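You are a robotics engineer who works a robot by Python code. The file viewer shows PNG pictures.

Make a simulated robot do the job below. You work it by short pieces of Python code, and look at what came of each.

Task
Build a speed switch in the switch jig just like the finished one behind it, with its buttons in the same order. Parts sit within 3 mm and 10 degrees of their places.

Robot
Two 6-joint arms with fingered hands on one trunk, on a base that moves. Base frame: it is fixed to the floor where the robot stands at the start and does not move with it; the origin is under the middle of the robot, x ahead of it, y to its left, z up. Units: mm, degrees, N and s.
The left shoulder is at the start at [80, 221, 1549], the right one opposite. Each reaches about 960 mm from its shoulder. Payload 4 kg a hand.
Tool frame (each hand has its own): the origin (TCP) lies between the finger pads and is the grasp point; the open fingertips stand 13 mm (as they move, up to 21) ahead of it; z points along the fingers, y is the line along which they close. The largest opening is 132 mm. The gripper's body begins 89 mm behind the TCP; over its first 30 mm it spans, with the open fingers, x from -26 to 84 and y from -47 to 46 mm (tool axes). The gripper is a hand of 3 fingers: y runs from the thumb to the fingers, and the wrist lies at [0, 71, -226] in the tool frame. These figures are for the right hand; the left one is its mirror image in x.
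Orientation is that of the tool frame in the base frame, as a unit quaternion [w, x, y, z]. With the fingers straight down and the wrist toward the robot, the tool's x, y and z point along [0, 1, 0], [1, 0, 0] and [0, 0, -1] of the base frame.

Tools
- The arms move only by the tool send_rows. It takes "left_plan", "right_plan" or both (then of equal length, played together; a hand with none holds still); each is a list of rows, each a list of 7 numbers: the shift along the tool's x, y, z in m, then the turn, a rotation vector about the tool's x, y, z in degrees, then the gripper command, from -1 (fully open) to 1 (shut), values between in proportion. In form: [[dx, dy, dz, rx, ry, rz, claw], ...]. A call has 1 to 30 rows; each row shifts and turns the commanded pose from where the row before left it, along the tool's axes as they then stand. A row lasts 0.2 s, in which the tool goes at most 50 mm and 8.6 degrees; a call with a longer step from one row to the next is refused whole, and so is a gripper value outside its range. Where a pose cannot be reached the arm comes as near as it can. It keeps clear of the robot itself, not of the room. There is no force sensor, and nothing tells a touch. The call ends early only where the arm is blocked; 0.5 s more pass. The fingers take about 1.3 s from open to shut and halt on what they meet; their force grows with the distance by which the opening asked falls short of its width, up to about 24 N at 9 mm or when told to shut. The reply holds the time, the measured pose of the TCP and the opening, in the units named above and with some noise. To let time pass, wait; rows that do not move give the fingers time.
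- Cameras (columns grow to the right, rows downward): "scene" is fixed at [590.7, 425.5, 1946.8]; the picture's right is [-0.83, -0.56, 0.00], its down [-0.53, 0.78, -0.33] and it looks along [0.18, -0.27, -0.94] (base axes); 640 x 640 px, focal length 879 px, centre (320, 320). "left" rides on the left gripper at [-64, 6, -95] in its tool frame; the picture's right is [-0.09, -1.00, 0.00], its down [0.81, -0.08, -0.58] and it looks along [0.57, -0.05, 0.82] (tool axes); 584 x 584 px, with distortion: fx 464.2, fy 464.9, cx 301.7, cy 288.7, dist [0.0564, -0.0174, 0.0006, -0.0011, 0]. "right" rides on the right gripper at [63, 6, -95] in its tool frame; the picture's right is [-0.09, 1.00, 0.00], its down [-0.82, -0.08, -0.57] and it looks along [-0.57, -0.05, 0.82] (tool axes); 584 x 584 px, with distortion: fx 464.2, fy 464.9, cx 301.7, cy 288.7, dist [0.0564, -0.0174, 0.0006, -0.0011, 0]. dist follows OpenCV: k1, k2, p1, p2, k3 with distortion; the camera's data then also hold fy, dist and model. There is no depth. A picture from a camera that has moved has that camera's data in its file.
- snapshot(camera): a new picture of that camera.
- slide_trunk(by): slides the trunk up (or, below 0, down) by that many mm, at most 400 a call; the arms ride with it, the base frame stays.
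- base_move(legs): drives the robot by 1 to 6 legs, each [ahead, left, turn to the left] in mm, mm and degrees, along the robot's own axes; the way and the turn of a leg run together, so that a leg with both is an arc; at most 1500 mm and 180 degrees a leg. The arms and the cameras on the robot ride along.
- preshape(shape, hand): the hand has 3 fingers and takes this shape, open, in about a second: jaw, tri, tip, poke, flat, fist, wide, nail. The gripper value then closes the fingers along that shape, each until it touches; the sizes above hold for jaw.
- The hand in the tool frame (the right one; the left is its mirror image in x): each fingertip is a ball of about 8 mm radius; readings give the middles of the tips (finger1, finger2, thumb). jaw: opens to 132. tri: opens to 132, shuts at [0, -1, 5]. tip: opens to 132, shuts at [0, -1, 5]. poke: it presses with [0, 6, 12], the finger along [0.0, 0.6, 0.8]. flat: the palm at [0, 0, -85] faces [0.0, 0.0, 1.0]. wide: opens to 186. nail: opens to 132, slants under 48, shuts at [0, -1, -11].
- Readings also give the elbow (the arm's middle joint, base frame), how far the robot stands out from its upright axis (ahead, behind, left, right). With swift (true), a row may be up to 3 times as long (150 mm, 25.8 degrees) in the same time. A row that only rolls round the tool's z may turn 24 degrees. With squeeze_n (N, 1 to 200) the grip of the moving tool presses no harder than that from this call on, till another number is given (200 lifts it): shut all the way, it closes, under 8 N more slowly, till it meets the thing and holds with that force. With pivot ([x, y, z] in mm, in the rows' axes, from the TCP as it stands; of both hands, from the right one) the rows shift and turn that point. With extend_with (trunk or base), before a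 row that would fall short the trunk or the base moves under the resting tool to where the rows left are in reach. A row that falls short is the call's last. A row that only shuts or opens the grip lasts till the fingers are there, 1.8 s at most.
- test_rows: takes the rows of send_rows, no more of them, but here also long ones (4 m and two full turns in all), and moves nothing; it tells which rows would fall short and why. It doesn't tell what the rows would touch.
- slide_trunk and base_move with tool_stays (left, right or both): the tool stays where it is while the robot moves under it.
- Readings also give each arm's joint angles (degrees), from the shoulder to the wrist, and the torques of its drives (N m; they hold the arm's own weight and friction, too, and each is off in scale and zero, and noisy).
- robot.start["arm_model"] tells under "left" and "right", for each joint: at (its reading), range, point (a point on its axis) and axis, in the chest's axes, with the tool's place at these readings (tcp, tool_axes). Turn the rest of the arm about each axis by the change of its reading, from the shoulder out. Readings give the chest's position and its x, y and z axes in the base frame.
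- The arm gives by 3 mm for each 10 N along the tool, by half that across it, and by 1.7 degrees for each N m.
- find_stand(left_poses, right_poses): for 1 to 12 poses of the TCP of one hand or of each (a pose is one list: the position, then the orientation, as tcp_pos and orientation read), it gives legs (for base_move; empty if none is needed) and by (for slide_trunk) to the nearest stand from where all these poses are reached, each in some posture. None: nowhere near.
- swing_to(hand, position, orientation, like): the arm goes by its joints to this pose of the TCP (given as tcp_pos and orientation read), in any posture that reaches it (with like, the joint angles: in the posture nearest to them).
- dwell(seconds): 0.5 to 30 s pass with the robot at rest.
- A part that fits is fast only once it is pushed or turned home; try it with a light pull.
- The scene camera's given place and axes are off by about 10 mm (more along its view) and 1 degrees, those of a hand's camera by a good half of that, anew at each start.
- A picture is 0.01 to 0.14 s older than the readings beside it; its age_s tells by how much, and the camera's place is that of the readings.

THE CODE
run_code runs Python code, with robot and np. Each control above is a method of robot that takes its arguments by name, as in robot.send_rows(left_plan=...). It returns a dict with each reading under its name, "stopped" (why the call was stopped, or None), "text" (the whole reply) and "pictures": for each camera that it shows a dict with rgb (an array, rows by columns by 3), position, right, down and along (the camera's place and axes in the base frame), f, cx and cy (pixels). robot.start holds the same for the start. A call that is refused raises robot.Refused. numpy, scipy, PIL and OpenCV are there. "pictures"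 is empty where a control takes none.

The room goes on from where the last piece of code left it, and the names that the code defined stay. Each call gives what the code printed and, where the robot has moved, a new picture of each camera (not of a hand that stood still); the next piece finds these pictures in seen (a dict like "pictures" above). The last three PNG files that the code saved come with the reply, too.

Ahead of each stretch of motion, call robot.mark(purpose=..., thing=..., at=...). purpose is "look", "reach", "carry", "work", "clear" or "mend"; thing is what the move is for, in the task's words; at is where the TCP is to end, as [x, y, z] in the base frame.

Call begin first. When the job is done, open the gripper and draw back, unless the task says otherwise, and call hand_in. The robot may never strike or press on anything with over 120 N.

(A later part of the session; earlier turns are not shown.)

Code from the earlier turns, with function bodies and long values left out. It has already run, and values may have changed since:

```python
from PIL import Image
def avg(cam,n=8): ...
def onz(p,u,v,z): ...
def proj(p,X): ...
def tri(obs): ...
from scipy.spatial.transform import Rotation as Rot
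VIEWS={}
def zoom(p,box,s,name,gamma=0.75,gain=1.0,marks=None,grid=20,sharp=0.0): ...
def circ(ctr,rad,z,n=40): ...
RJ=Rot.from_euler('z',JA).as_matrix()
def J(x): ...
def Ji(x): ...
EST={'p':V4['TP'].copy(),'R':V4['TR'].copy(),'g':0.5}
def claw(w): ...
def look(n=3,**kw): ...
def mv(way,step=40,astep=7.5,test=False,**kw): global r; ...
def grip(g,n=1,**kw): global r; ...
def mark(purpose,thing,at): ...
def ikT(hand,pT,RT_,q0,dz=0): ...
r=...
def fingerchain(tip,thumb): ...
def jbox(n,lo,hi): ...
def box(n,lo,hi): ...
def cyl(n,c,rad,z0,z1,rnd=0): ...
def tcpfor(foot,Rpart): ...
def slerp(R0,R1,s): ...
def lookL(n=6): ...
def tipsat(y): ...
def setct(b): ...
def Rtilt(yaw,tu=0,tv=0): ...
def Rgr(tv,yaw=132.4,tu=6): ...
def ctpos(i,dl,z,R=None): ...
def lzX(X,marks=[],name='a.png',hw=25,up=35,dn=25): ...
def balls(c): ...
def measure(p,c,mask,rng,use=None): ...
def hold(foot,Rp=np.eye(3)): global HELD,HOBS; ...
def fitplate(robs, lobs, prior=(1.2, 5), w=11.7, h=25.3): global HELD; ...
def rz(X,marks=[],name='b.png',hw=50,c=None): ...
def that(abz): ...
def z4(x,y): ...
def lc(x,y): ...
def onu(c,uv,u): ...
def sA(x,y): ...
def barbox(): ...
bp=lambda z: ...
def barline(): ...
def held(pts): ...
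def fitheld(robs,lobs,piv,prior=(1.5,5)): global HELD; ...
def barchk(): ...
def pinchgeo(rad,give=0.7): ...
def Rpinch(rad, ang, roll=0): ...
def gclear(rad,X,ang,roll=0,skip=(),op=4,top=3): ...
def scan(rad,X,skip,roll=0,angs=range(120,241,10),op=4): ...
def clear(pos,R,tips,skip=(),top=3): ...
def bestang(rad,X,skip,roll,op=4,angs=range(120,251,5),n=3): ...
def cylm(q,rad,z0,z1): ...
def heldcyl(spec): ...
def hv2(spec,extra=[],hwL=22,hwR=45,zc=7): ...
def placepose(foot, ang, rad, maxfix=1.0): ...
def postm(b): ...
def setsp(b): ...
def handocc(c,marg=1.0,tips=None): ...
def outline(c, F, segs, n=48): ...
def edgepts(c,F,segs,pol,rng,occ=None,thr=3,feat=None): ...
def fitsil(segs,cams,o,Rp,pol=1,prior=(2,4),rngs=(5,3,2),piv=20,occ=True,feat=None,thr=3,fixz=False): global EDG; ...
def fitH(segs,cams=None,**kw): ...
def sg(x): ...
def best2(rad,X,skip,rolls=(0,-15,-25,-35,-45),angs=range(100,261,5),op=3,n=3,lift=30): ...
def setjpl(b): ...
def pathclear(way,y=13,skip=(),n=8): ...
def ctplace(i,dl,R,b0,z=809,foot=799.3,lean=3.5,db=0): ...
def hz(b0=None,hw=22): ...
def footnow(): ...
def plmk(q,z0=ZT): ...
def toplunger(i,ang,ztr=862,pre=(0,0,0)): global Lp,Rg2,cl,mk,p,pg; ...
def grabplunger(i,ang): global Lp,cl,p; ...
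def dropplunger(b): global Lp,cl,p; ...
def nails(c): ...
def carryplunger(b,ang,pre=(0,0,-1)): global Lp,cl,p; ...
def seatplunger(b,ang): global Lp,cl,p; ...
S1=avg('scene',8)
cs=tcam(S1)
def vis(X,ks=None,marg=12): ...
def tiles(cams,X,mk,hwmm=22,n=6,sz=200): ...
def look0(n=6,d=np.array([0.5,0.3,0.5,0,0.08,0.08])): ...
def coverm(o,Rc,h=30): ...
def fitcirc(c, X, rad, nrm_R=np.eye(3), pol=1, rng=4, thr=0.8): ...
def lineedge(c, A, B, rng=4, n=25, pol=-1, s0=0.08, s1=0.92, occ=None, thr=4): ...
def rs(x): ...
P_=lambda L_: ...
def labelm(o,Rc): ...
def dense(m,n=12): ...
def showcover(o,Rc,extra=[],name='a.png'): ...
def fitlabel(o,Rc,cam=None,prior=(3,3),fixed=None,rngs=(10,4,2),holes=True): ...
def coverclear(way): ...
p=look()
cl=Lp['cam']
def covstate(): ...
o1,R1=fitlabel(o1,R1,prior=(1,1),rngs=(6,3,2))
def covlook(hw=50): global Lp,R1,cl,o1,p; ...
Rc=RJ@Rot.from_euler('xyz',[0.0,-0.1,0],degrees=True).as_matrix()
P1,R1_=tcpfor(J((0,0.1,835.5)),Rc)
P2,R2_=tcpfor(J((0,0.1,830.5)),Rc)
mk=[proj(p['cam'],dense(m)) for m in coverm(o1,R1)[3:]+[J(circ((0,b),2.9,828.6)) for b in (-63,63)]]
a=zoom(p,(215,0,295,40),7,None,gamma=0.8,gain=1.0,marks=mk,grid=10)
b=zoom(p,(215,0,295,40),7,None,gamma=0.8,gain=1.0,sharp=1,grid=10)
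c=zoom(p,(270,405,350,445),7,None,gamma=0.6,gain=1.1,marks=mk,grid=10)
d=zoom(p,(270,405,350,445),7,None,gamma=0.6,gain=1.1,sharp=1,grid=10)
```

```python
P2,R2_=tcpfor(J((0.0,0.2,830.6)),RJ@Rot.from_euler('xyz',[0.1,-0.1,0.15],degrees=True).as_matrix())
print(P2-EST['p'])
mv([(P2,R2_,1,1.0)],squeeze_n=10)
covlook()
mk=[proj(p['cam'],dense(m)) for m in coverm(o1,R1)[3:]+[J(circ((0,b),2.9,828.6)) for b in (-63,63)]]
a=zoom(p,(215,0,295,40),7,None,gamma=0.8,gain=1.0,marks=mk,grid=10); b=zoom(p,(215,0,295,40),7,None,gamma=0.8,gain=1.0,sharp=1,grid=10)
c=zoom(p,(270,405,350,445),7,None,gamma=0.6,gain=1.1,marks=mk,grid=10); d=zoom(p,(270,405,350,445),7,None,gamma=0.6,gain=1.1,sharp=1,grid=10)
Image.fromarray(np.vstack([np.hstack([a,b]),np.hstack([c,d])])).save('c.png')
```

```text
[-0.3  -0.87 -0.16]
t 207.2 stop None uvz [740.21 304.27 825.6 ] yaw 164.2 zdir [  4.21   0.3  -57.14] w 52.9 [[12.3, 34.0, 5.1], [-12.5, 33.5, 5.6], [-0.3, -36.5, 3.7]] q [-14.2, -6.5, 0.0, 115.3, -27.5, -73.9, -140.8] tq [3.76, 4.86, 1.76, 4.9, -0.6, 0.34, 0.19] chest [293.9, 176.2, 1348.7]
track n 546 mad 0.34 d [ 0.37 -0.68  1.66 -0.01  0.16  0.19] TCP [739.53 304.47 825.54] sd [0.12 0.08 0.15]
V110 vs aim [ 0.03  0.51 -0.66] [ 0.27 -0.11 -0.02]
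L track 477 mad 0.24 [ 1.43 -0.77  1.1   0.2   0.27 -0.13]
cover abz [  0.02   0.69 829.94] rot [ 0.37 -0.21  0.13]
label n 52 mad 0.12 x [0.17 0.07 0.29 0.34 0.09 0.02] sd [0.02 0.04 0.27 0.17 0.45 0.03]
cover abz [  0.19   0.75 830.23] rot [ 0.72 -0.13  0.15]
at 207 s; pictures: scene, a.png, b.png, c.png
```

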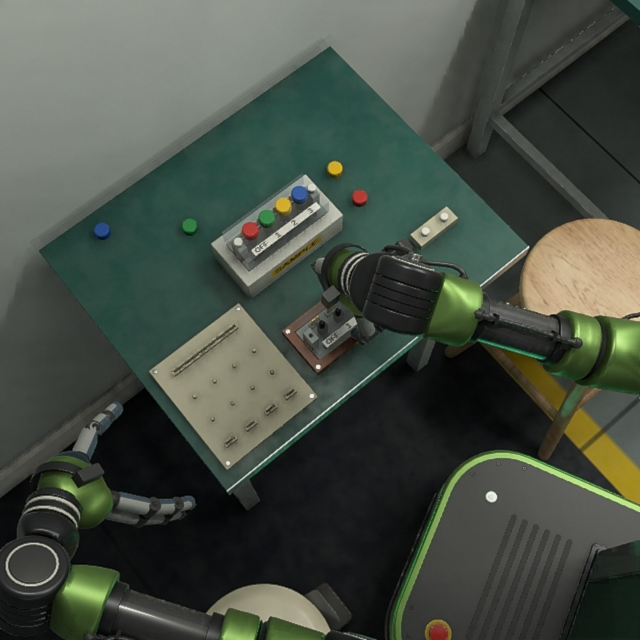

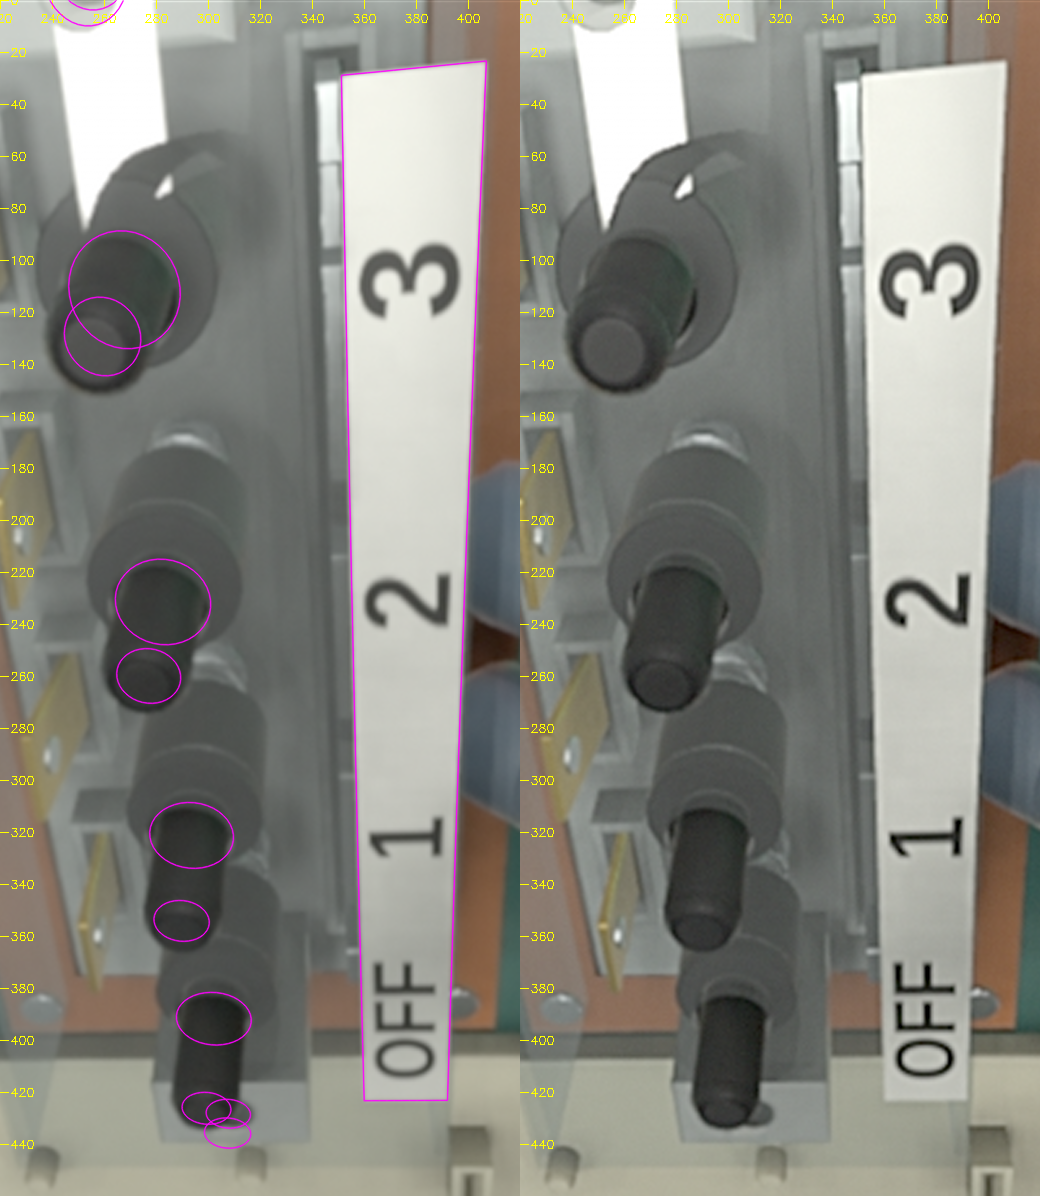

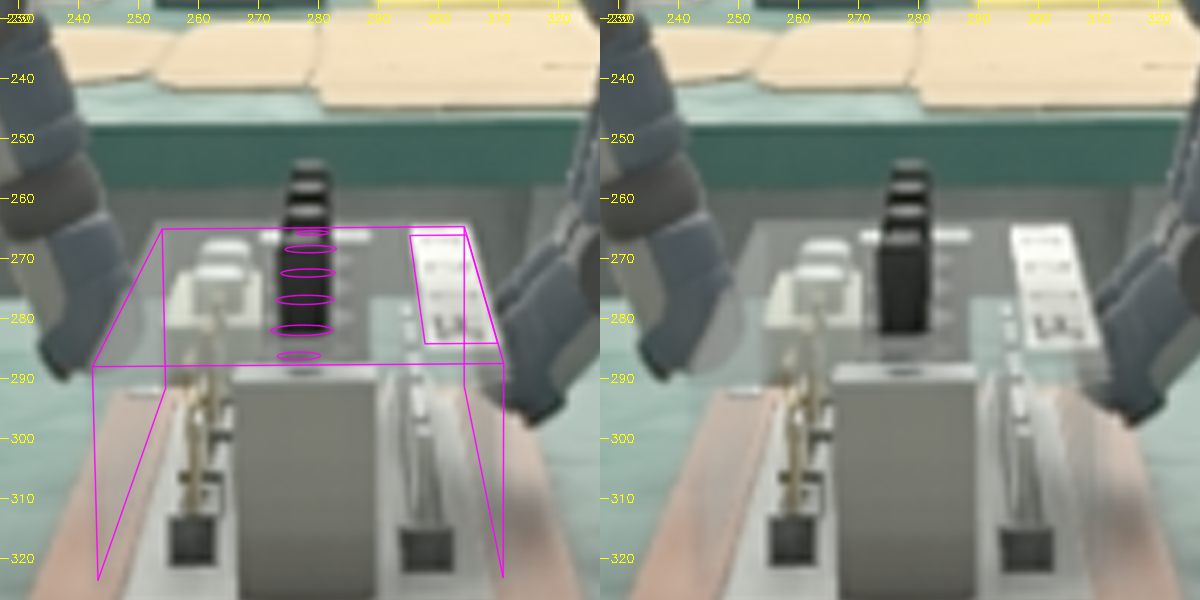

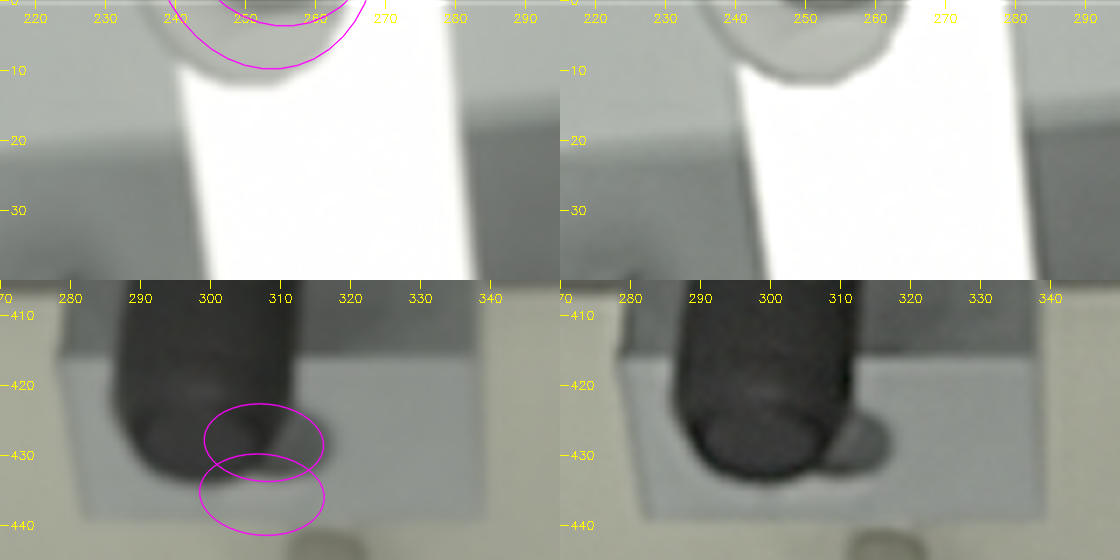

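```python
mv([(EST['p']+np.array([-0.35,-0.75,0.35]),EST['R'],1,1.0)],squeeze_n=10)
covlook()
mk=[proj(p['cam'],dense(m)) for m in coverm(o1,R1)[3:]+[J(circ((0,b),2.9,828.6)) for b in (-63,63)]]
a=zoom(p,(215,0,295,40),7,None,gamma=0.8,gain=1.0,marks=mk,grid=10); b=zoom(p,(215,0,295,40),7,None,gamma=0.8,gain=1.0,sharp=1,grid=10)
c=zoom(p,(270,405,350,445),7,None,gamma=0.6,gain=1.1,marks=mk,grid=10); d=zoom(p,(270,405,350,445),7,None,gamma=0.6,gain=1.1,sharp=1,grid=10)
Image.fromarray(np.vstack([np.hstack([a,b]),np.hstack([c,d])])).save('c.png')
```

```text
t 207.9 stop None uvz [738.1  304.69 826.3 ] yaw 164.2 zdir [  4.21   0.3  -57.14] w 52.9 [[12.3, 34.0, 5.1], [-12.5, 33.5, 5.6], [-0.3, -36.5, 3.7]] q [-14.2, -6.6, 0.0, 115.5, -27.5, -74.0, -140.8] tq [3.95, 6.03, 2.36, 5.31, -0.58, 0.37, 0.08] chest [293.9, 176.3, 1348.6]
track n 548 mad 0.36 d [ 0.17  0.39  0.46 -0.05  0.17  0.15] TCP [739.23 304.05 825.64] sd [0.12 0.08 0.15]
V111 vs aim [ 0.05  0.33 -0.25] [0.01 0.   0.01]
L track 474 mad 0.25 [ 1.35 -0.64  1.07  0.19  0.26 -0.13]
cover abz [ -0.11   0.33 830.33] rot [ 0.72 -0.12  0.16]
label n 52 mad 0.03 x [ 0.01 -0.03 -0.01 -0.14  0.01  0.02] sd [0.02 0.04 0.25 0.15 0.43 0.03]
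cover abz [ -0.1    0.3  830.33] rot [ 0.58 -0.11  0.17]
at 208 s; pictures: scene, a.png, b.png, c.png
```

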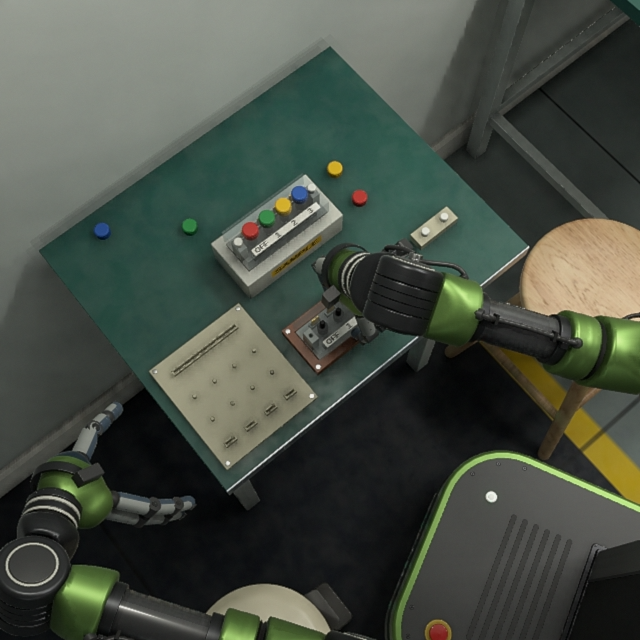

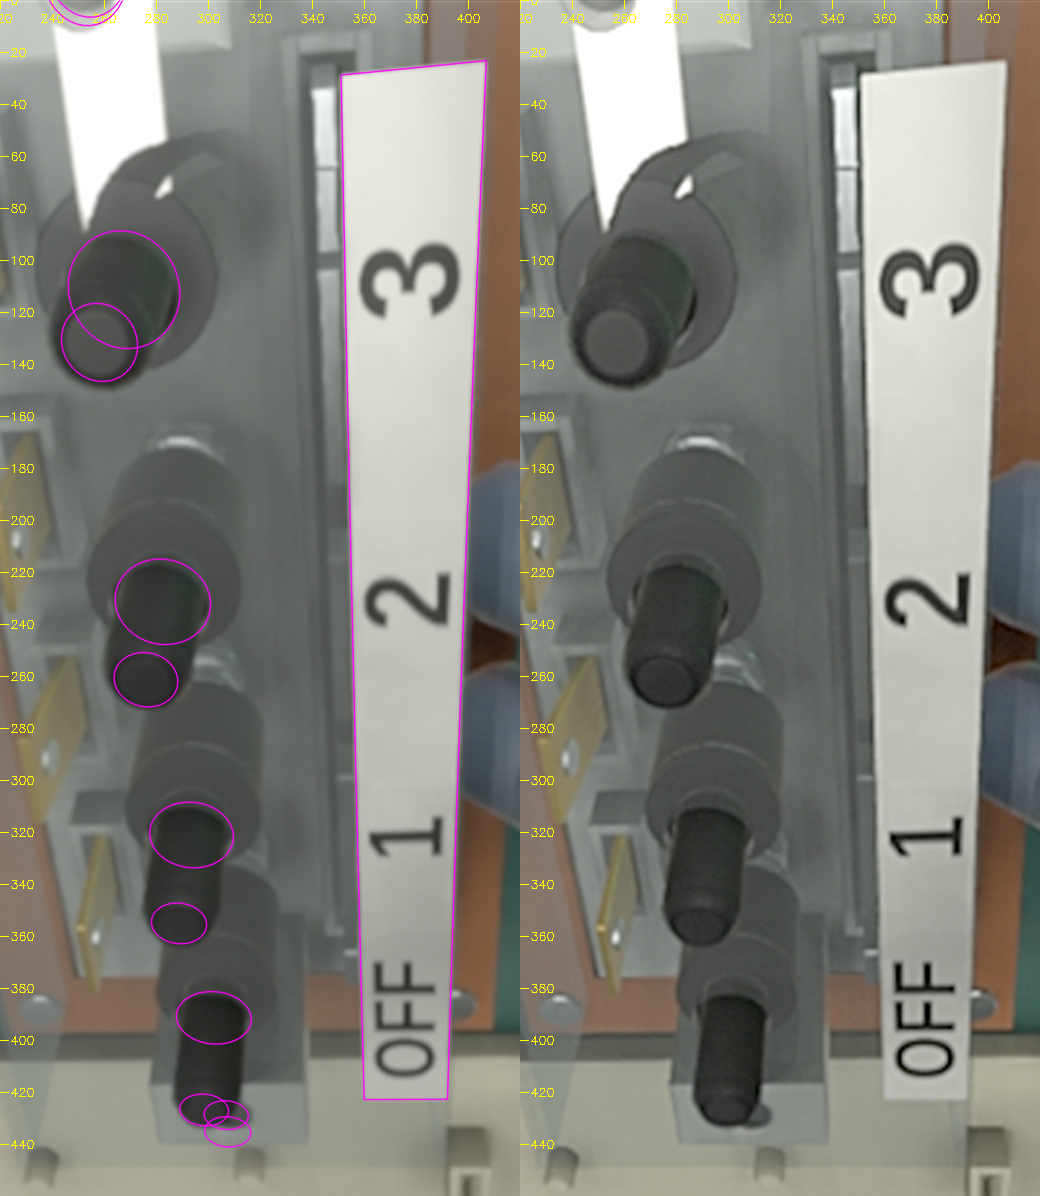

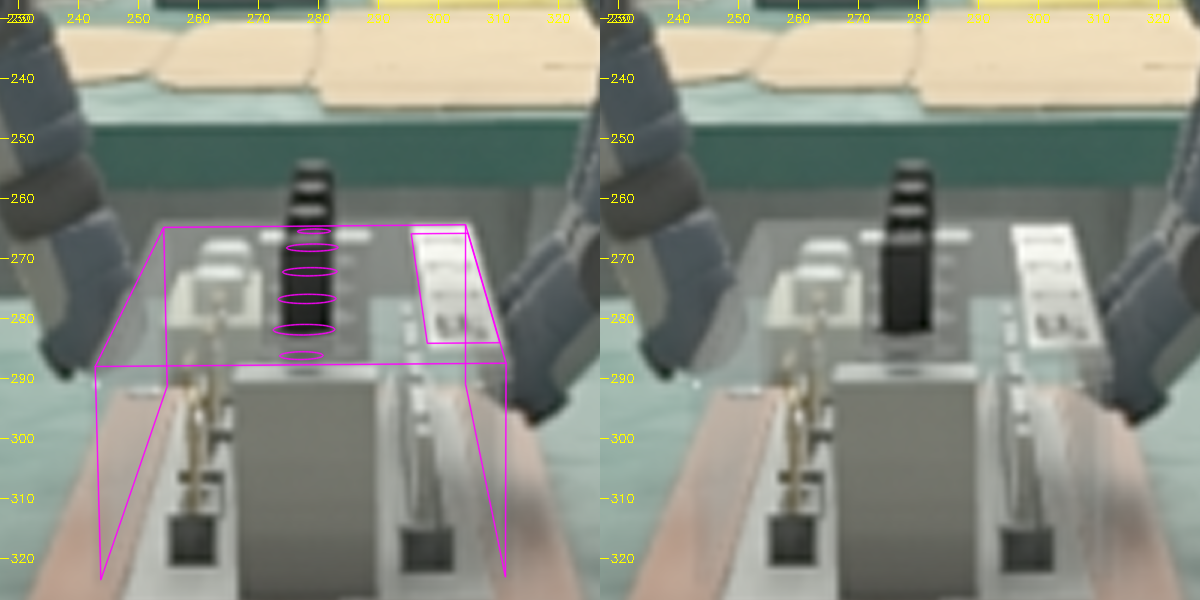

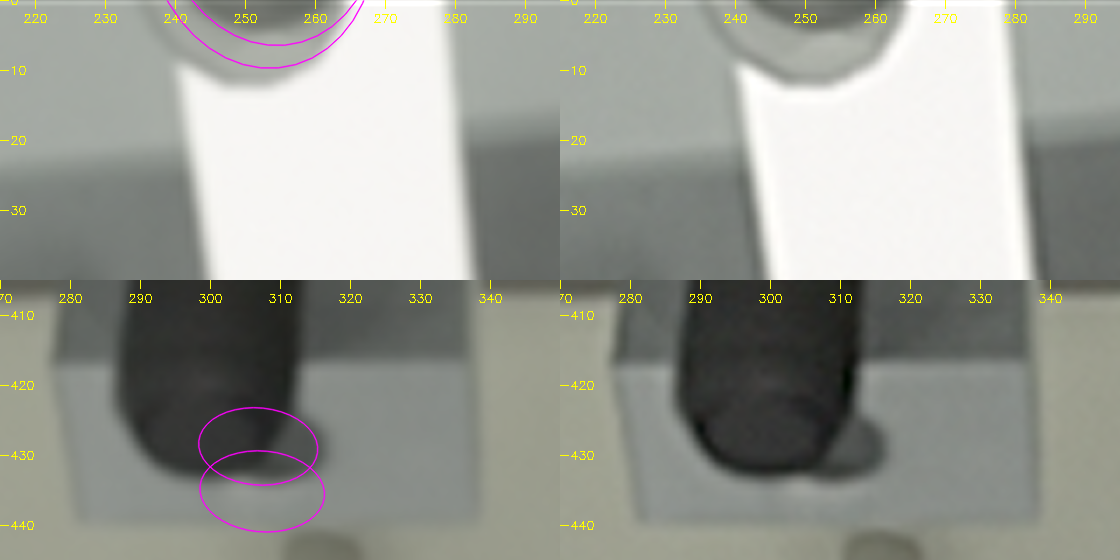

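```python
S2=avg('scene',12)
print(type(S1), cs.keys())
sc=dict(cs); sc['rgb']=S2['rgb']
a=zoom(sc,(400,195,470,255),9,None,gamma=0.9,grid=10,sharp=0.7)
Image.fromarray(a).save('a.png')
for z in (815,820,825,830):
    print(z,onz(cs,444.3,215.7,z),onz(cs,425.5,230.7,z))
print(vis(np.array([757,125,820.])),vis(np.array([757,90,820.])))
lzX(np.array([757,125,820.]),[],name='b.png',hw=20,up=20,dn=20)
```

```text
<class 'dict'> dict_keys(['position', 'right', 'down', 'along', 'f', 'cx', 'cy', 'age_s', 'rgb'])
815 [761.44 104.6  815.  ] [760.75 140.75 815.  ]
820 [760.01 106.7  820.  ] [759.33 142.69 820.  ]
825 [758.59 108.8  825.  ] [757.91 144.63 825.  ]
830 [757.16 110.9  830.  ] [756.49 146.57 830.  ]
['V2'] []
at 208 s; pictures: a.png, b.png
```

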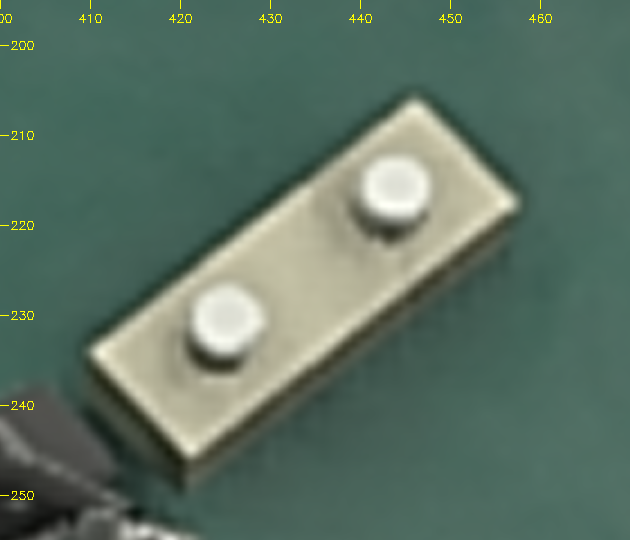

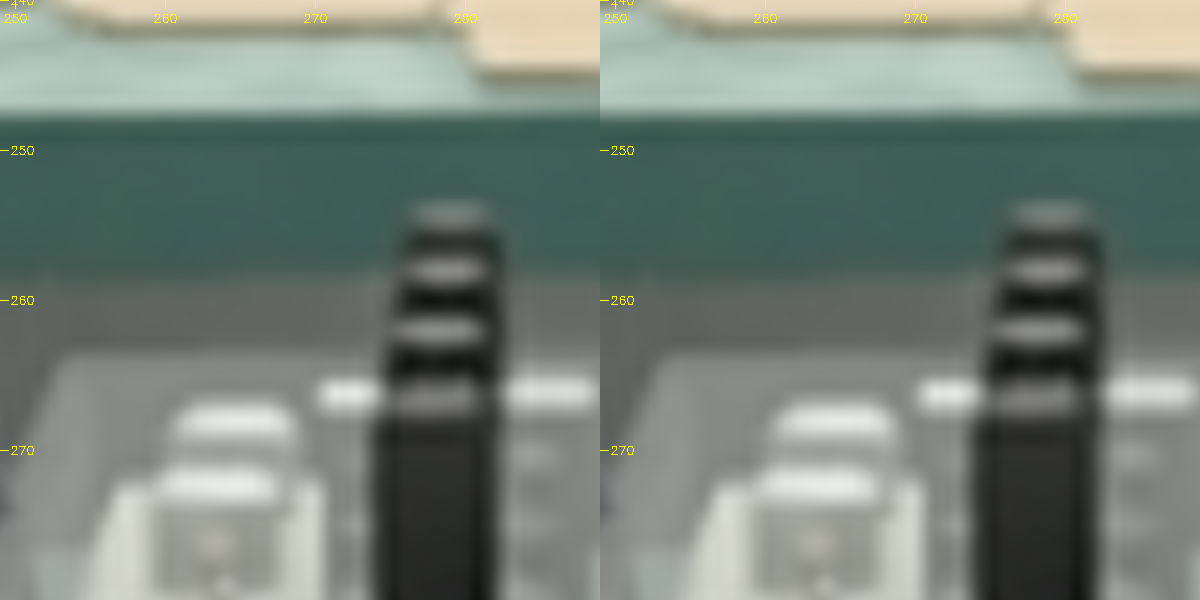

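```python
PN={}
PN['far'],e1=tri([(cs,444.0,215.8),(cl,583-264.6,583-268.0)])
PN['near'],e2=tri([(cs,425.2,230.5),(cl,583-263.7,583-272.3)])
print(PN,e1,e2)
X=PN['near']
ims=[]
for k in ('V1','V2'):
    c=VIEWS[k]['cam']; u0,v0=proj(c,X); print(k,u0,v0,c['position'])
    ims.append(zoom(c,(u0-40,v0-30,u0+40,v0+70),7,None,grid=10,gamma=0.8,sharp=0.6,marks=[proj(c,m) for m in cylm(X[:2],6,X[2]-10,X[2])]))
Image.fromarray(np.hstack(ims)).save('a.png')
for px in [(409.7,234.1),(446.2,205.4),(458.1,217.4),(421.1,246.2)]:
    print([onz(cs,*px,z).round(1) for z in (800,803,806)])
print(onz(cs,420.3,249.8,781.7))
```

```text
{'far': array([764.66, 100.98, 805.4 ]), 'near': array([764.11, 137.08, 805.24])} [0.31980686400167785, 0.31980686400178066] [0.07423335590173812, 0.0742333559019553]
V1 316.6522452618161 19.484218165117397 [ 767.62   90.5  1303.55]
V2 328.0329115761597 55.31897250126451 [ 766.04   89.66 1105.04]
[array([775.3, 155.9, 800. ]), array([774.4, 157.1, 803. ]), array([773.6, 158.2, 806. ])]
[array([776.3,  85.2, 800. ]), array([775.4,  86.5, 803. ]), array([774.5,  87.8, 806. ])]
[array([751.1,  84.7, 800. ]), array([750.3,  86. , 803. ]), array([749.5,  87.3, 806. ])]
[array([750.8, 155.8, 800. ]), array([750. , 156.9, 803. ]), array([749.1, 158. , 806. ])]
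[752.21 153.65 781.7 ]
at 208 s; pictures: a.png
```

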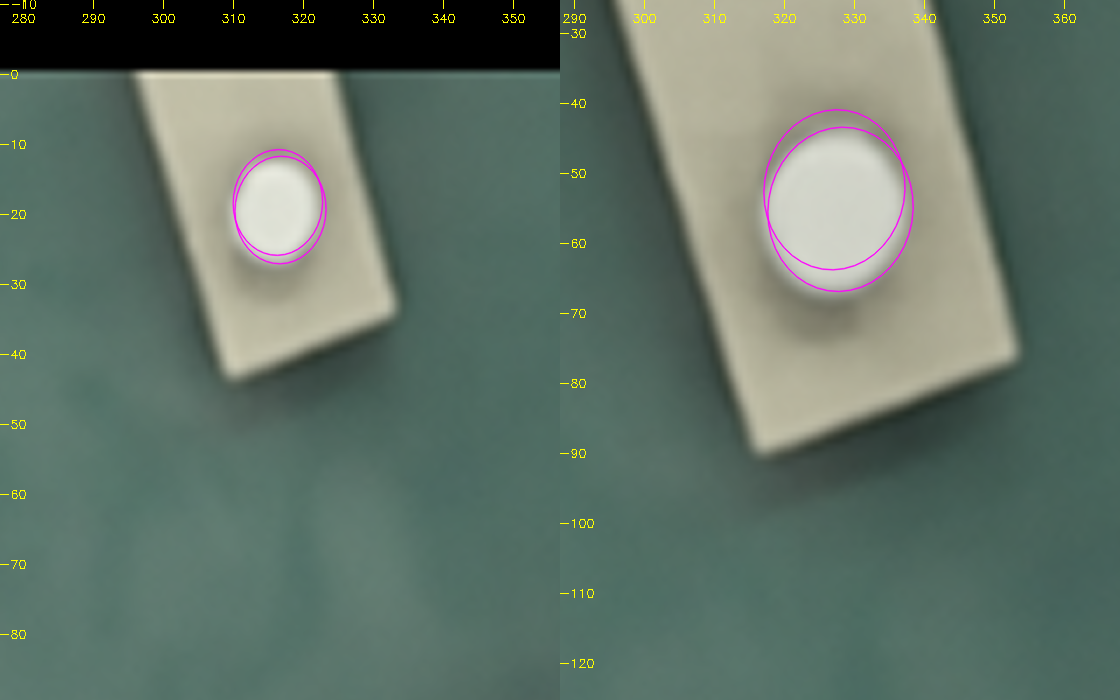

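```python
# sample pins
sc=dict(cs); sc['rgb']=S2['rgb']
a=zoom(sc,(225,175,330,270),7,None,gamma=0.9,grid=10,sharp=0.7); Image.fromarray(a).save('a.png')
Xs=np.array([890,368,878.]); print(vis(Xs))
lzX(Xs,[],name='b.png',hw=40,up=40,dn=40)
```

```text
['V1', 'V2', 'V42', 'V49', 'V50', 'V51', 'V52', 'V61', 'V64', 'V65', 'V66', 'V85', 'V86', 'V87', 'V88']
at 208 s; pictures: a.png, b.png
```

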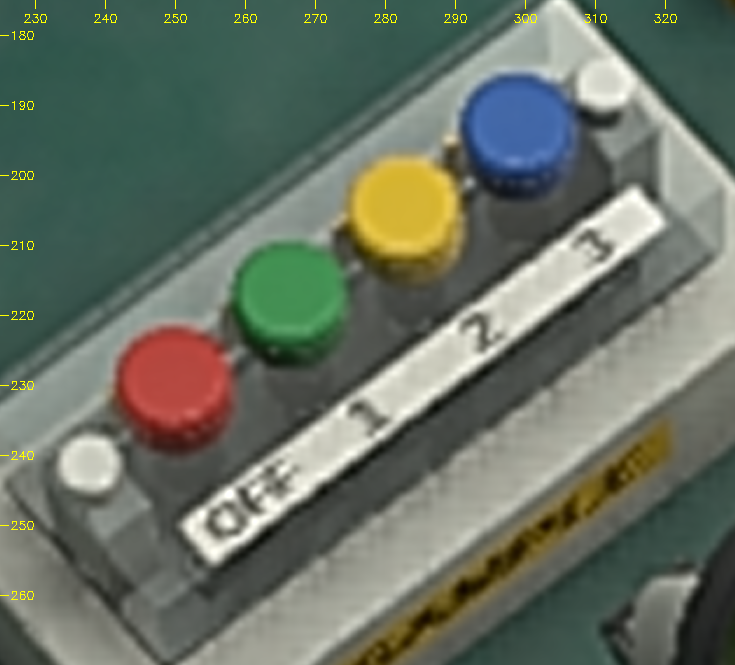

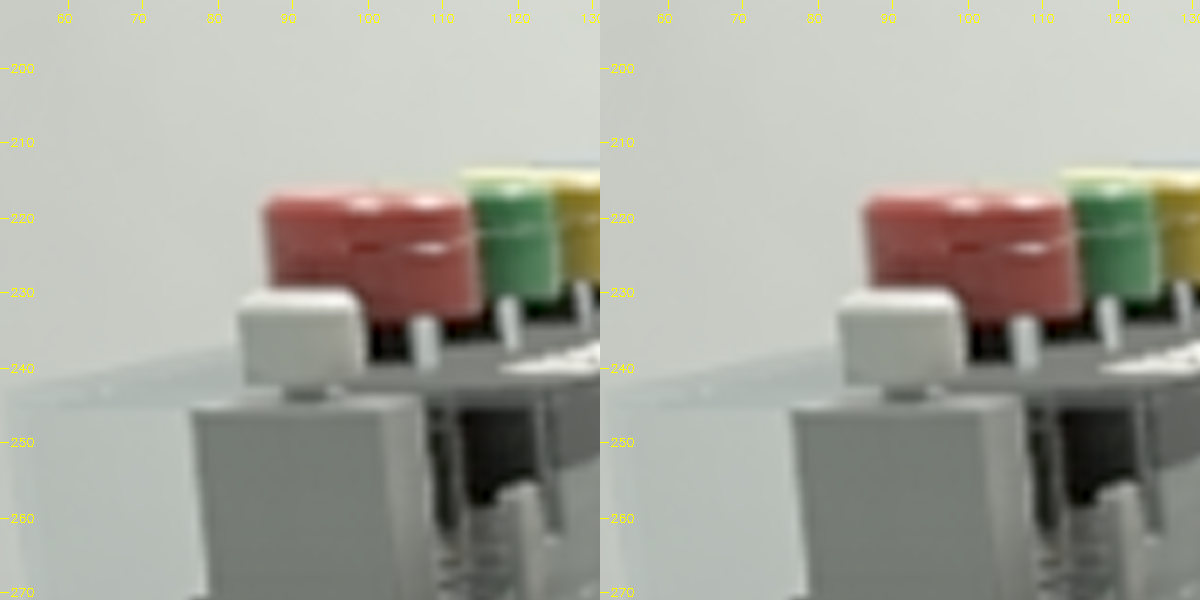

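```python
jbox('cover',(-28.5,-70,801),(28.5,70,831))
box('holder',(752.3,84,781.7),(776.4,154.3,795.3))
PN['near']=np.array([764.3,137.3,805.3]); PN['far']=np.array([764.8,101.2,805.3])
for k in PN: cyl('pin'+k,PN[k][:2],6,795.3,805.3)
ch=fingerchain(np.array([12,13,5.3]),False); print(ch, fingerchain(np.array([0,-13.8,3.9]),True))
for k in PN:
    print(k)
    for roll in (0,-15,-25):
        for ang in (170,180,190):
            c_,pos,R=gclear(6,PN[k]-[0,0,2],ang,roll,('pin'+k,),op=4); q,e=ikT('right',pos,R,r['right_joint angles'])
            print(roll,ang,c_,round(e,1),q.round(0))
for b in (63,-63):
  for zz in (843,847):
    print('jig',b,zz); best2(6,J((0,b,zz)),('cover',),n=4)
```

```text
[[ 12.    13.     5.3 ]
 [ 12.    29.83  -9.63]
 [ 12.    42.1  -39.46]
 [ 12.    33.   -88.  ]] [[  0.   -13.8    3.9 ]
 [  0.   -27.43 -14.  ]
 [  0.   -47.42 -40.9 ]
 [  0.   -33.   -88.  ]]
far
0 170 [(-3.1, 'pinnear'), (-2.4, 'holder'), (11.1, 'table')] 0.0 [  16.   -7.    0.  114.  -28.  -82. -135.]
0 180 [(-2.5, 'holder'), (-0.2, 'pinnear'), (11.1, 'table')] 0.0 [  17.   -8.    0.  115.  -23.  -77. -145.]
0 190 [(-2.5, 'holder'), (2.3, 'pinnear'), (11.1, 'table')] 0.0 [  18.   -9.    0.  116.  -17.  -73. -156.]
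-15 170 [(-1.6, 'holder'), (-0.8, 'pinnear'), (10.3, 'table')] 0.0 [  26.   -9.    0.  117.  -10.  -76. -140.]
-15 180 [(-1.1, 'holder'), (1.4, 'pinnear'), (10.3, 'table')] 0.0 [  28.   -9.    0.  116.   -4.  -75. -151.]
-15 190 [(-1.0, 'holder'), (4.2, 'pinnear'), (10.3, 'table')] 0.0 [  29.   -8.    0.  115.    3.  -75. -162.]
-25 170 [(-1.3, 'holder'), (1.3, 'pinnear'), (9.9, 'table')] 0.0 [  34.  -10.    0.  116.    3.  -74. -144.]
-25 180 [(-1.1, 'holder'), (1.8, 'pinnear'), (9.9, 'table')] 0.0 [  35.   -8.    0.  114.    9.  -75. -155.]
-25 190 [(-1.3, 'holder'), (5.2, 'pinnear'), (9.9, 'table')] 0.0 [  36.   -6.    0.  113.   15.  -77. -166.]
near
0 170 [(-2.4, 'holder'), (11.1, 'table'), (20.7, 'pinfar')] 0.0 [  10.   -6.    0.  113.  -30.  -84. -130.]
0 180 [(-2.3, 'holder'), (11.1, 'table'), (23.9, 'pinfar')] 0.0 [  11.   -7.    0.  114.  -26.  -80. -140.]
0 190 [(-2.3, 'holder'), (11.1, 'table'), (22.3, 'pinfar')] 0.0 [  12.   -8.    0.  115.  -20.  -75. -150.]
-15 170 [(-2.1, 'holder'), (10.3, 'table'), (19.2, 'pinfar')] 0.0 [  20.   -9.    0.  116.  -13.  -78. -133.]
-15 180 [(-1.6, 'holder'), (10.3, 'table'), (22.7, 'pinfar')] 0.0 [  21.   -9.    0.  116.   -7.  -76. -145.]
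-15 190 [(-1.5, 'holder'), (10.3, 'table'), (22.3, 'pinfar')] 0.0 [  23.   -8.    0.  115.   -1.  -75. -156.]
-25 170 [(-1.7, 'holder'), (9.9, 'table'), (17.4, 'pinfar')] 0.0 [  27.  -11.    0.  117.   -1.  -73. -137.]
-25 180 [(-1.6, 'holder'), (9.9, 'table'), (21.4, 'pinfar')] 0.0 [  29.   -9.    0.  115.    6.  -74. -149.]
-25 190 [(-1.8, 'holder'), (9.9, 'table'), (22.3, 'pinfar')] 0.0 [  30.   -7.    0.  113.   12.  -76. -160.]
jig 63 843
    ang 215 roll -45 [(5.0, 'pillarL'), (5.2, 'jpls42'), (10.7, 'jplb42')] -83 -152
    ang 160 roll -45 [(4.6, 'pillarL'), (5.5, 'jpls42'), (11.9, 'jplb42')] -74 -87
    ang 165 roll -45 [(4.6, 'pillarL'), (7.1, 'jpls42'), (12.9, 'jplb42')] -73 -94
    ang 190 roll 0 [(4.5, 'pillarL'), (11.1, 'jpls42'), (13.3, 'jplb42')] -98 -127
jig 63 847
    ang 165 roll 0 [(8.4, 'pillarL'), (10.1, 'jpls42'), (13.7, 'jplb42')] -111 -108
    ang 170 roll 0 [(8.4, 'pillarL'), (11.3, 'jpls42'), (14.6, 'jplb42')] -108 -112
    ang 175 roll 0 [(8.4, 'pillarL'), (12.3, 'jpls42'), (15.3, 'jplb42')] -106 -116
    ang 180 roll 0 [(8.4, 'pillarL'), (13.3, 'jpls42'), (16.1, 'jplb42')] -103 -120
jig -63 843
    ang 150 roll -45 [(4.2, 'jpls-42'), (4.5, 'pillarR'), (9.5, 'jplb-42')] -71 -96
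    ang 175 roll -45 [(4.0, 'jpls-42'), (4.5, 'pillarR'), (13.1, 'jplb-42')] -75 -130
    ang 170 roll -45 [(3.9, 'jpls-42'), (4.5, 'pillarR'), (12.5, 'jplb-42')] -73 -124
    ang 155 roll -45 [(3.8, 'jpls-42'), (4.5, 'pillarR'), (10.1, 'jplb-42')] -70 -104
jig -63 847
    ang 165 roll -45 [(7.8, 'jpls-42'), (8.2, 'pillarR'), (14.8, 'jplb-42')] -72 -118
    ang 170 roll -45 [(7.5, 'jpls-42'), (8.2, 'pillarR'), (15.5, 'jplb-42')] -74 -124
    ang 160 roll -45 [(6.8, 'jpls-42'), (8.2, 'pillarR'), (14.1, 'jplb-42')] -71 -111
    ang 175 roll -45 [(6.4, 'jpls-42'), (8.2, 'pillarR'), (16.2, 'jplb-42')] -75 -130
at 208 s; pictures: none, as the robot has not moved
```

```python
for b in (-63,63):
  for roll in (0,-10,-15,-25):
    for ang in ((135,140,145,150,155) if b<0 else (150,165,180)):
        c_,pos,R=gclear(6,J((0,b,842)),ang,roll,('cover','pillarL','pillarR'),op=3); q,e=ikT('right',pos+[0,0,20],R,r['right_joint angles'])
        print(b,roll,ang,c_[:2],round(e,1),q.round(0)[4:])
for roll in (0,-10,-15):
    for ang in (145,160,175):
        c_,pos,R=gclear(6,PN['near']-[0,0,1.2],ang,roll,('pinnear',),op=4); q,e=ikT('right',pos+[0,0,20],R,r['right_joint angles']); print('near',roll,ang,c_[:2],round(e,1),q.round(0)[4:])
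```

```text
-63 0 135 [(0.1, 'jpls-42'), (5.0, 'jplb-42')] 23.3 [ -41. -115.  -96.]
-63 0 140 [(-1.7, 'jpls-42'), (4.6, 'jplb-42')] 11.1 [ -41. -115. -100.]
-63 0 145 [(-3.4, 'jpls-42'), (4.6, 'jplb-42')] 0.0 [ -42. -115. -104.]
-63 0 150 [(-5.0, 'jpls-42'), (4.5, 'jplb-42')] 0.0 [ -41. -112. -107.]
-63 0 155 [(-6.7, 'jpls-42'), (4.5, 'jplb-42')] 0.0 [ -40. -109. -111.]
-63 -10 135 [(0.8, 'jpls-42'), (6.0, 'jplb-42')] 0.0 [ -37. -114.  -91.]
-63 -10 140 [(-0.9, 'jpls-42'), (6.4, 'jplb-42')] 0.0 [ -36. -111.  -95.]
-63 -10 145 [(-2.5, 'jpls-42'), (6.9, 'jplb-42')] 0.0 [ -35. -108.  -99.]
-63 -10 150 [(-4.2, 'jpls-42'), (7.6, 'jplb-42')] 0.0 [ -34. -106. -103.]
-63 -10 155 [(-5.7, 'jpls-42'), (7.9, 'jplb-42')] 0.0 [ -32. -103. -107.]
-63 -15 135 [(1.3, 'jpls-42'), (6.5, 'jplb-42')] 0.0 [ -35. -110.  -88.]
-63 -15 140 [(-0.3, 'jpls-42'), (6.7, 'jplb-42')] 0.0 [ -33. -107.  -92.]
-63 -15 145 [(-1.9, 'jpls-42'), (7.1, 'jplb-42')] 0.0 [ -32. -104.  -97.]
-63 -15 150 [(-3.3, 'jpls-42'), (7.7, 'jplb-42')] 0.0 [ -30. -102. -101.]
-63 -15 155 [(-4.4, 'jpls-42'), (8.4, 'jplb-42')] 0.0 [ -29.  -99. -105.]
-63 -25 135 [(1.8, 'jpls-42'), (6.9, 'jplb-42')] 0.0 [ -30. -100.  -82.]
-63 -25 140 [(1.5, 'jpls-42'), (7.5, 'jplb-42')] 0.0 [-28. -97. -87.]
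-63 -25 145 [(0.3, 'jpls-42'), (7.7, 'jplb-42')] 0.0 [-26. -95. -92.]
-63 -25 150 [(-0.6, 'jpls-42'), (8.1, 'jplb-42')] 0.0 [-23. -92. -98.]
-63 -25 155 [(-1.4, 'jpls-42'), (8.5, 'jplb-42')] 0.0 [ -21.  -90. -103.]
63 0 150 [(5.6, 'jpls42'), (7.4, 'jplb42')] 10.6 [ -41. -115.  -95.]
63 0 165 [(9.8, 'jpls42'), (10.5, 'jplb42')] 0.0 [ -40. -109. -107.]
63 0 180 [(13.0, 'jpls42'), (13.4, 'jct42')] 0.0 [ -37. -101. -118.]
63 -10 150 [(5.2, 'jpls42'), (8.2, 'jplb42')] 0.0 [ -36. -111.  -90.]
63 -10 165 [(9.4, 'jpls42'), (11.6, 'jplb42')] 0.0 [ -33. -104. -103.]
63 -10 180 [(12.9, 'jpls42'), (14.0, 'jct42')] 0.0 [ -29.  -97. -116.]
63 -15 150 [(4.8, 'jpls42'), (8.8, 'jplb42')] 0.0 [ -34. -108.  -88.]
63 -15 165 [(9.1, 'jpls42'), (12.1, 'jct42')] 0.0 [ -30. -100. -101.]
63 -15 180 [(12.8, 'jpls42'), (14.3, 'jct42')] 0.0 [ -24.  -94. -114.]
63 -25 150 [(3.8, 'jpls42'), (9.6, 'jplb42')] 0.0 [-30. -99. -83.]
63 -25 165 [(8.4, 'jpls42'), (11.8, 'jct42')] 0.0 [-23. -92. -97.]
63 -25 180 [(12.4, 'jpls42'), (14.5, 'jct42')] 0.0 [ -15.  -87. -113.]
near 0 145 [(-1.5, 'holder'), (11.6, 'pinfar')] 0.0 [ -38. -101. -112.]
near 0 160 [(-1.5, 'holder'), (11.9, 'table')] 0.0 [ -34.  -93. -124.]
near 0 175 [(-1.6, 'holder'), (11.9, 'table')] 0.0 [ -28.  -85. -136.]
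near -10 145 [(-2.2, 'holder'), (9.9, 'pinfar')] 0.0 [ -30.  -94. -109.]
near -10 160 [(-1.6, 'holder'), (11.4, 'table')] 0.0 [ -24.  -87. -123.]
near -10 175 [(-1.6, 'holder'), (11.4, 'table')] 0.0 [ -16.  -82. -138.]
near -15 145 [(-2.5, 'holder'), (8.9, 'pinfar')] 0.0 [ -26.  -90. -108.]
near -15 160 [(-1.8, 'holder'), (11.1, 'table')] 0.0 [ -19.  -84. -124.]
near -15 175 [(-1.8, 'holder'), (11.1, 'table')] 0.0 [ -10.  -80. -140.]
at 208 s; pictures: none, as the robot has not moved
```

```python
yP=pinchgeo(6)[0]; gP=claw(2*(yP+4)-15.2); print(yP,gP)
c_,posG,RG=gclear(6,PN['near']-[0,0,1.2],178,-15,('pinnear',),op=4)
P0,R0=EST['p'].copy(),EST['R'].copy()
mark('clear','clear cover',P0+[0,0,35])
grip(claw(70),squeeze_n=10)
way=[(P0+[0,0,12],R0,claw(70),12),(P0+[2,-15,42],R0,claw(70),25)]
way2=[(np.array([750,215,876.]),slerp(R0,RG,0.55),claw(50),40),(posG+[0,8,45],RG,gP,40),(posG+[0,0,20],RG,gP,20)]
print(pathclear(way,y=42),pathclear(way+way2,y=16)[2:])
mv(way+way2,test=True)
```

```text
11.469709347747315 0.7615239591591723
t 209.0 stop None uvz [737.84 304.51 826.  ] yaw 164.2 zdir [  4.08   0.12 -57.15] w 69.5 [[12.6, 43.3, 4.8], [-12.5, 43.7, 4.6], [0.2, -43.5, 4.2]] q [-14.2, -6.6, 0.0, 115.4, -27.5, -73.9, -140.8] tq [3.91, 8.17, 1.97, 5.95, -0.71, 0.7, 0.21] chest [294.0, 176.1, 1348.6]
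[(5.5, 'cover'), (5.7, 'cover')] [(12.1, 'jpls-14'), (29.5, 'jpls-42'), (12.0, 'pinnear')]
11 every row is in reach
right fingertips at the last pose, as now bent (base frame): [[736.0, -59.0, 829.0], [752.0, -43.0, 834.0], [806.0, -111.0, 819.0]]
at 209 s; pictures: scene, right
```

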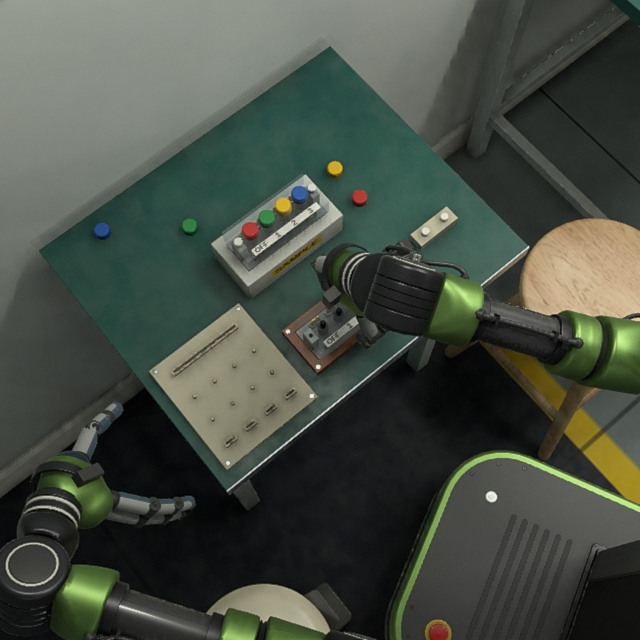

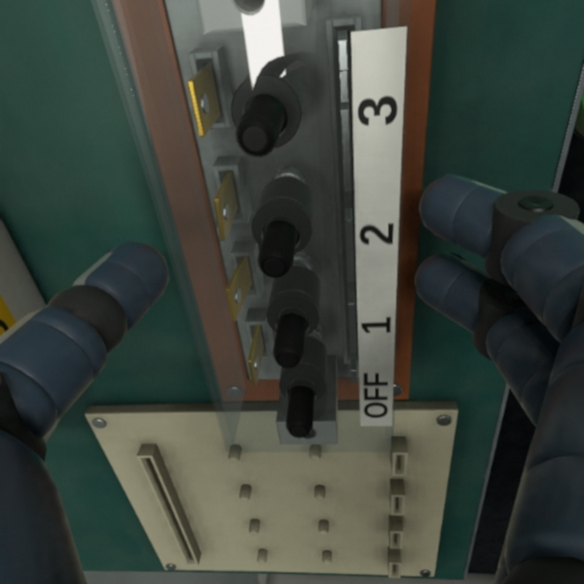

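```python
p=look(); Lp=lookL(); cl=Lp['cam']
oC,RC=fitlabel(o1,R1,prior=(1,1),rngs=(6,4,2)); print('cover',Ji(oC),Rot.from_matrix(RJ.T@RC).as_euler('xyz',degrees=True))
mark('reach','pin',posG)
mv(way+way2)
p=look(); Lp=lookL(); cl=Lp['cam']
Xp=PN['near']
mk=cylm(Xp[:2],6,795.3,805.3)+cylm(PN['far'][:2],6,795.3,805.3)+[np.array([[752.3,84,795.3],[776.4,84,795.3],[776.4,154.3,795.3],[752.3,154.3,795.3],[752.3,84,795.3]])]
zoom(p,(0,0,584,584),2,'a.png',gamma=0.7,marks=[proj(p['cam'],dense(m)) for m in mk],grid=50)
lzX(Xp,mk,name='b.png',hw=25,up=30,dn=20)
```

```text
track n 572 mad 0.34 d [ 0.19 -1.06 -0.12 -0.06  0.19  0.12] TCP [738.68 303.08 824.88] sd [0.11 0.07 0.14]
V112 vs aim [-0.54 -0.97 -0.77] [-0.07  0.05 -0.01]
L track 516 mad 0.27 [ 1.46 -0.69  1.11  0.21  0.27 -0.15]
label n 60 mad 0.02 x [-0.41 -0.71  0.37 -0.27  0.06  0.03] sd [0.02 0.04 0.39 0.15 0.74 0.02]
cover [ -0.52  -0.4  830.7 ] [ 0.31 -0.05  0.2 ]
t 212.0 stop None uvz [765.9  138.69 829.3 ] yaw 136.2 zdir [ -2.15  14.92 -55.28] w 18.1 [[12.2, 16.6, 4.9], [-11.5, 15.9, 5.8], [-0.2, -15.5, 2.8]] q [21.7, -8.9, 0.0, 119.8, -7.9, -78.8, -143.3] tq [3.09, 4.74, 1.61, 6.21, -0.35, 0.8, 0.31] chest [294.0, 175.6, 1348.6]
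track n 121 mad 0.20 d [ 1.77  0.35  0.38 -0.05 -0.02  0.02] TCP [767.   139.14 829.97] sd [0.35 0.74 0.59]
V113 vs aim [-0.03 -2.26  0.12] [-0.07 -0.44 -0.07]
L track 521 mad 0.25 [ 1.19 -0.72  1.11  0.21  0.23 -0.11]
at 212 s; pictures: scene, right, a.png, b.png
```

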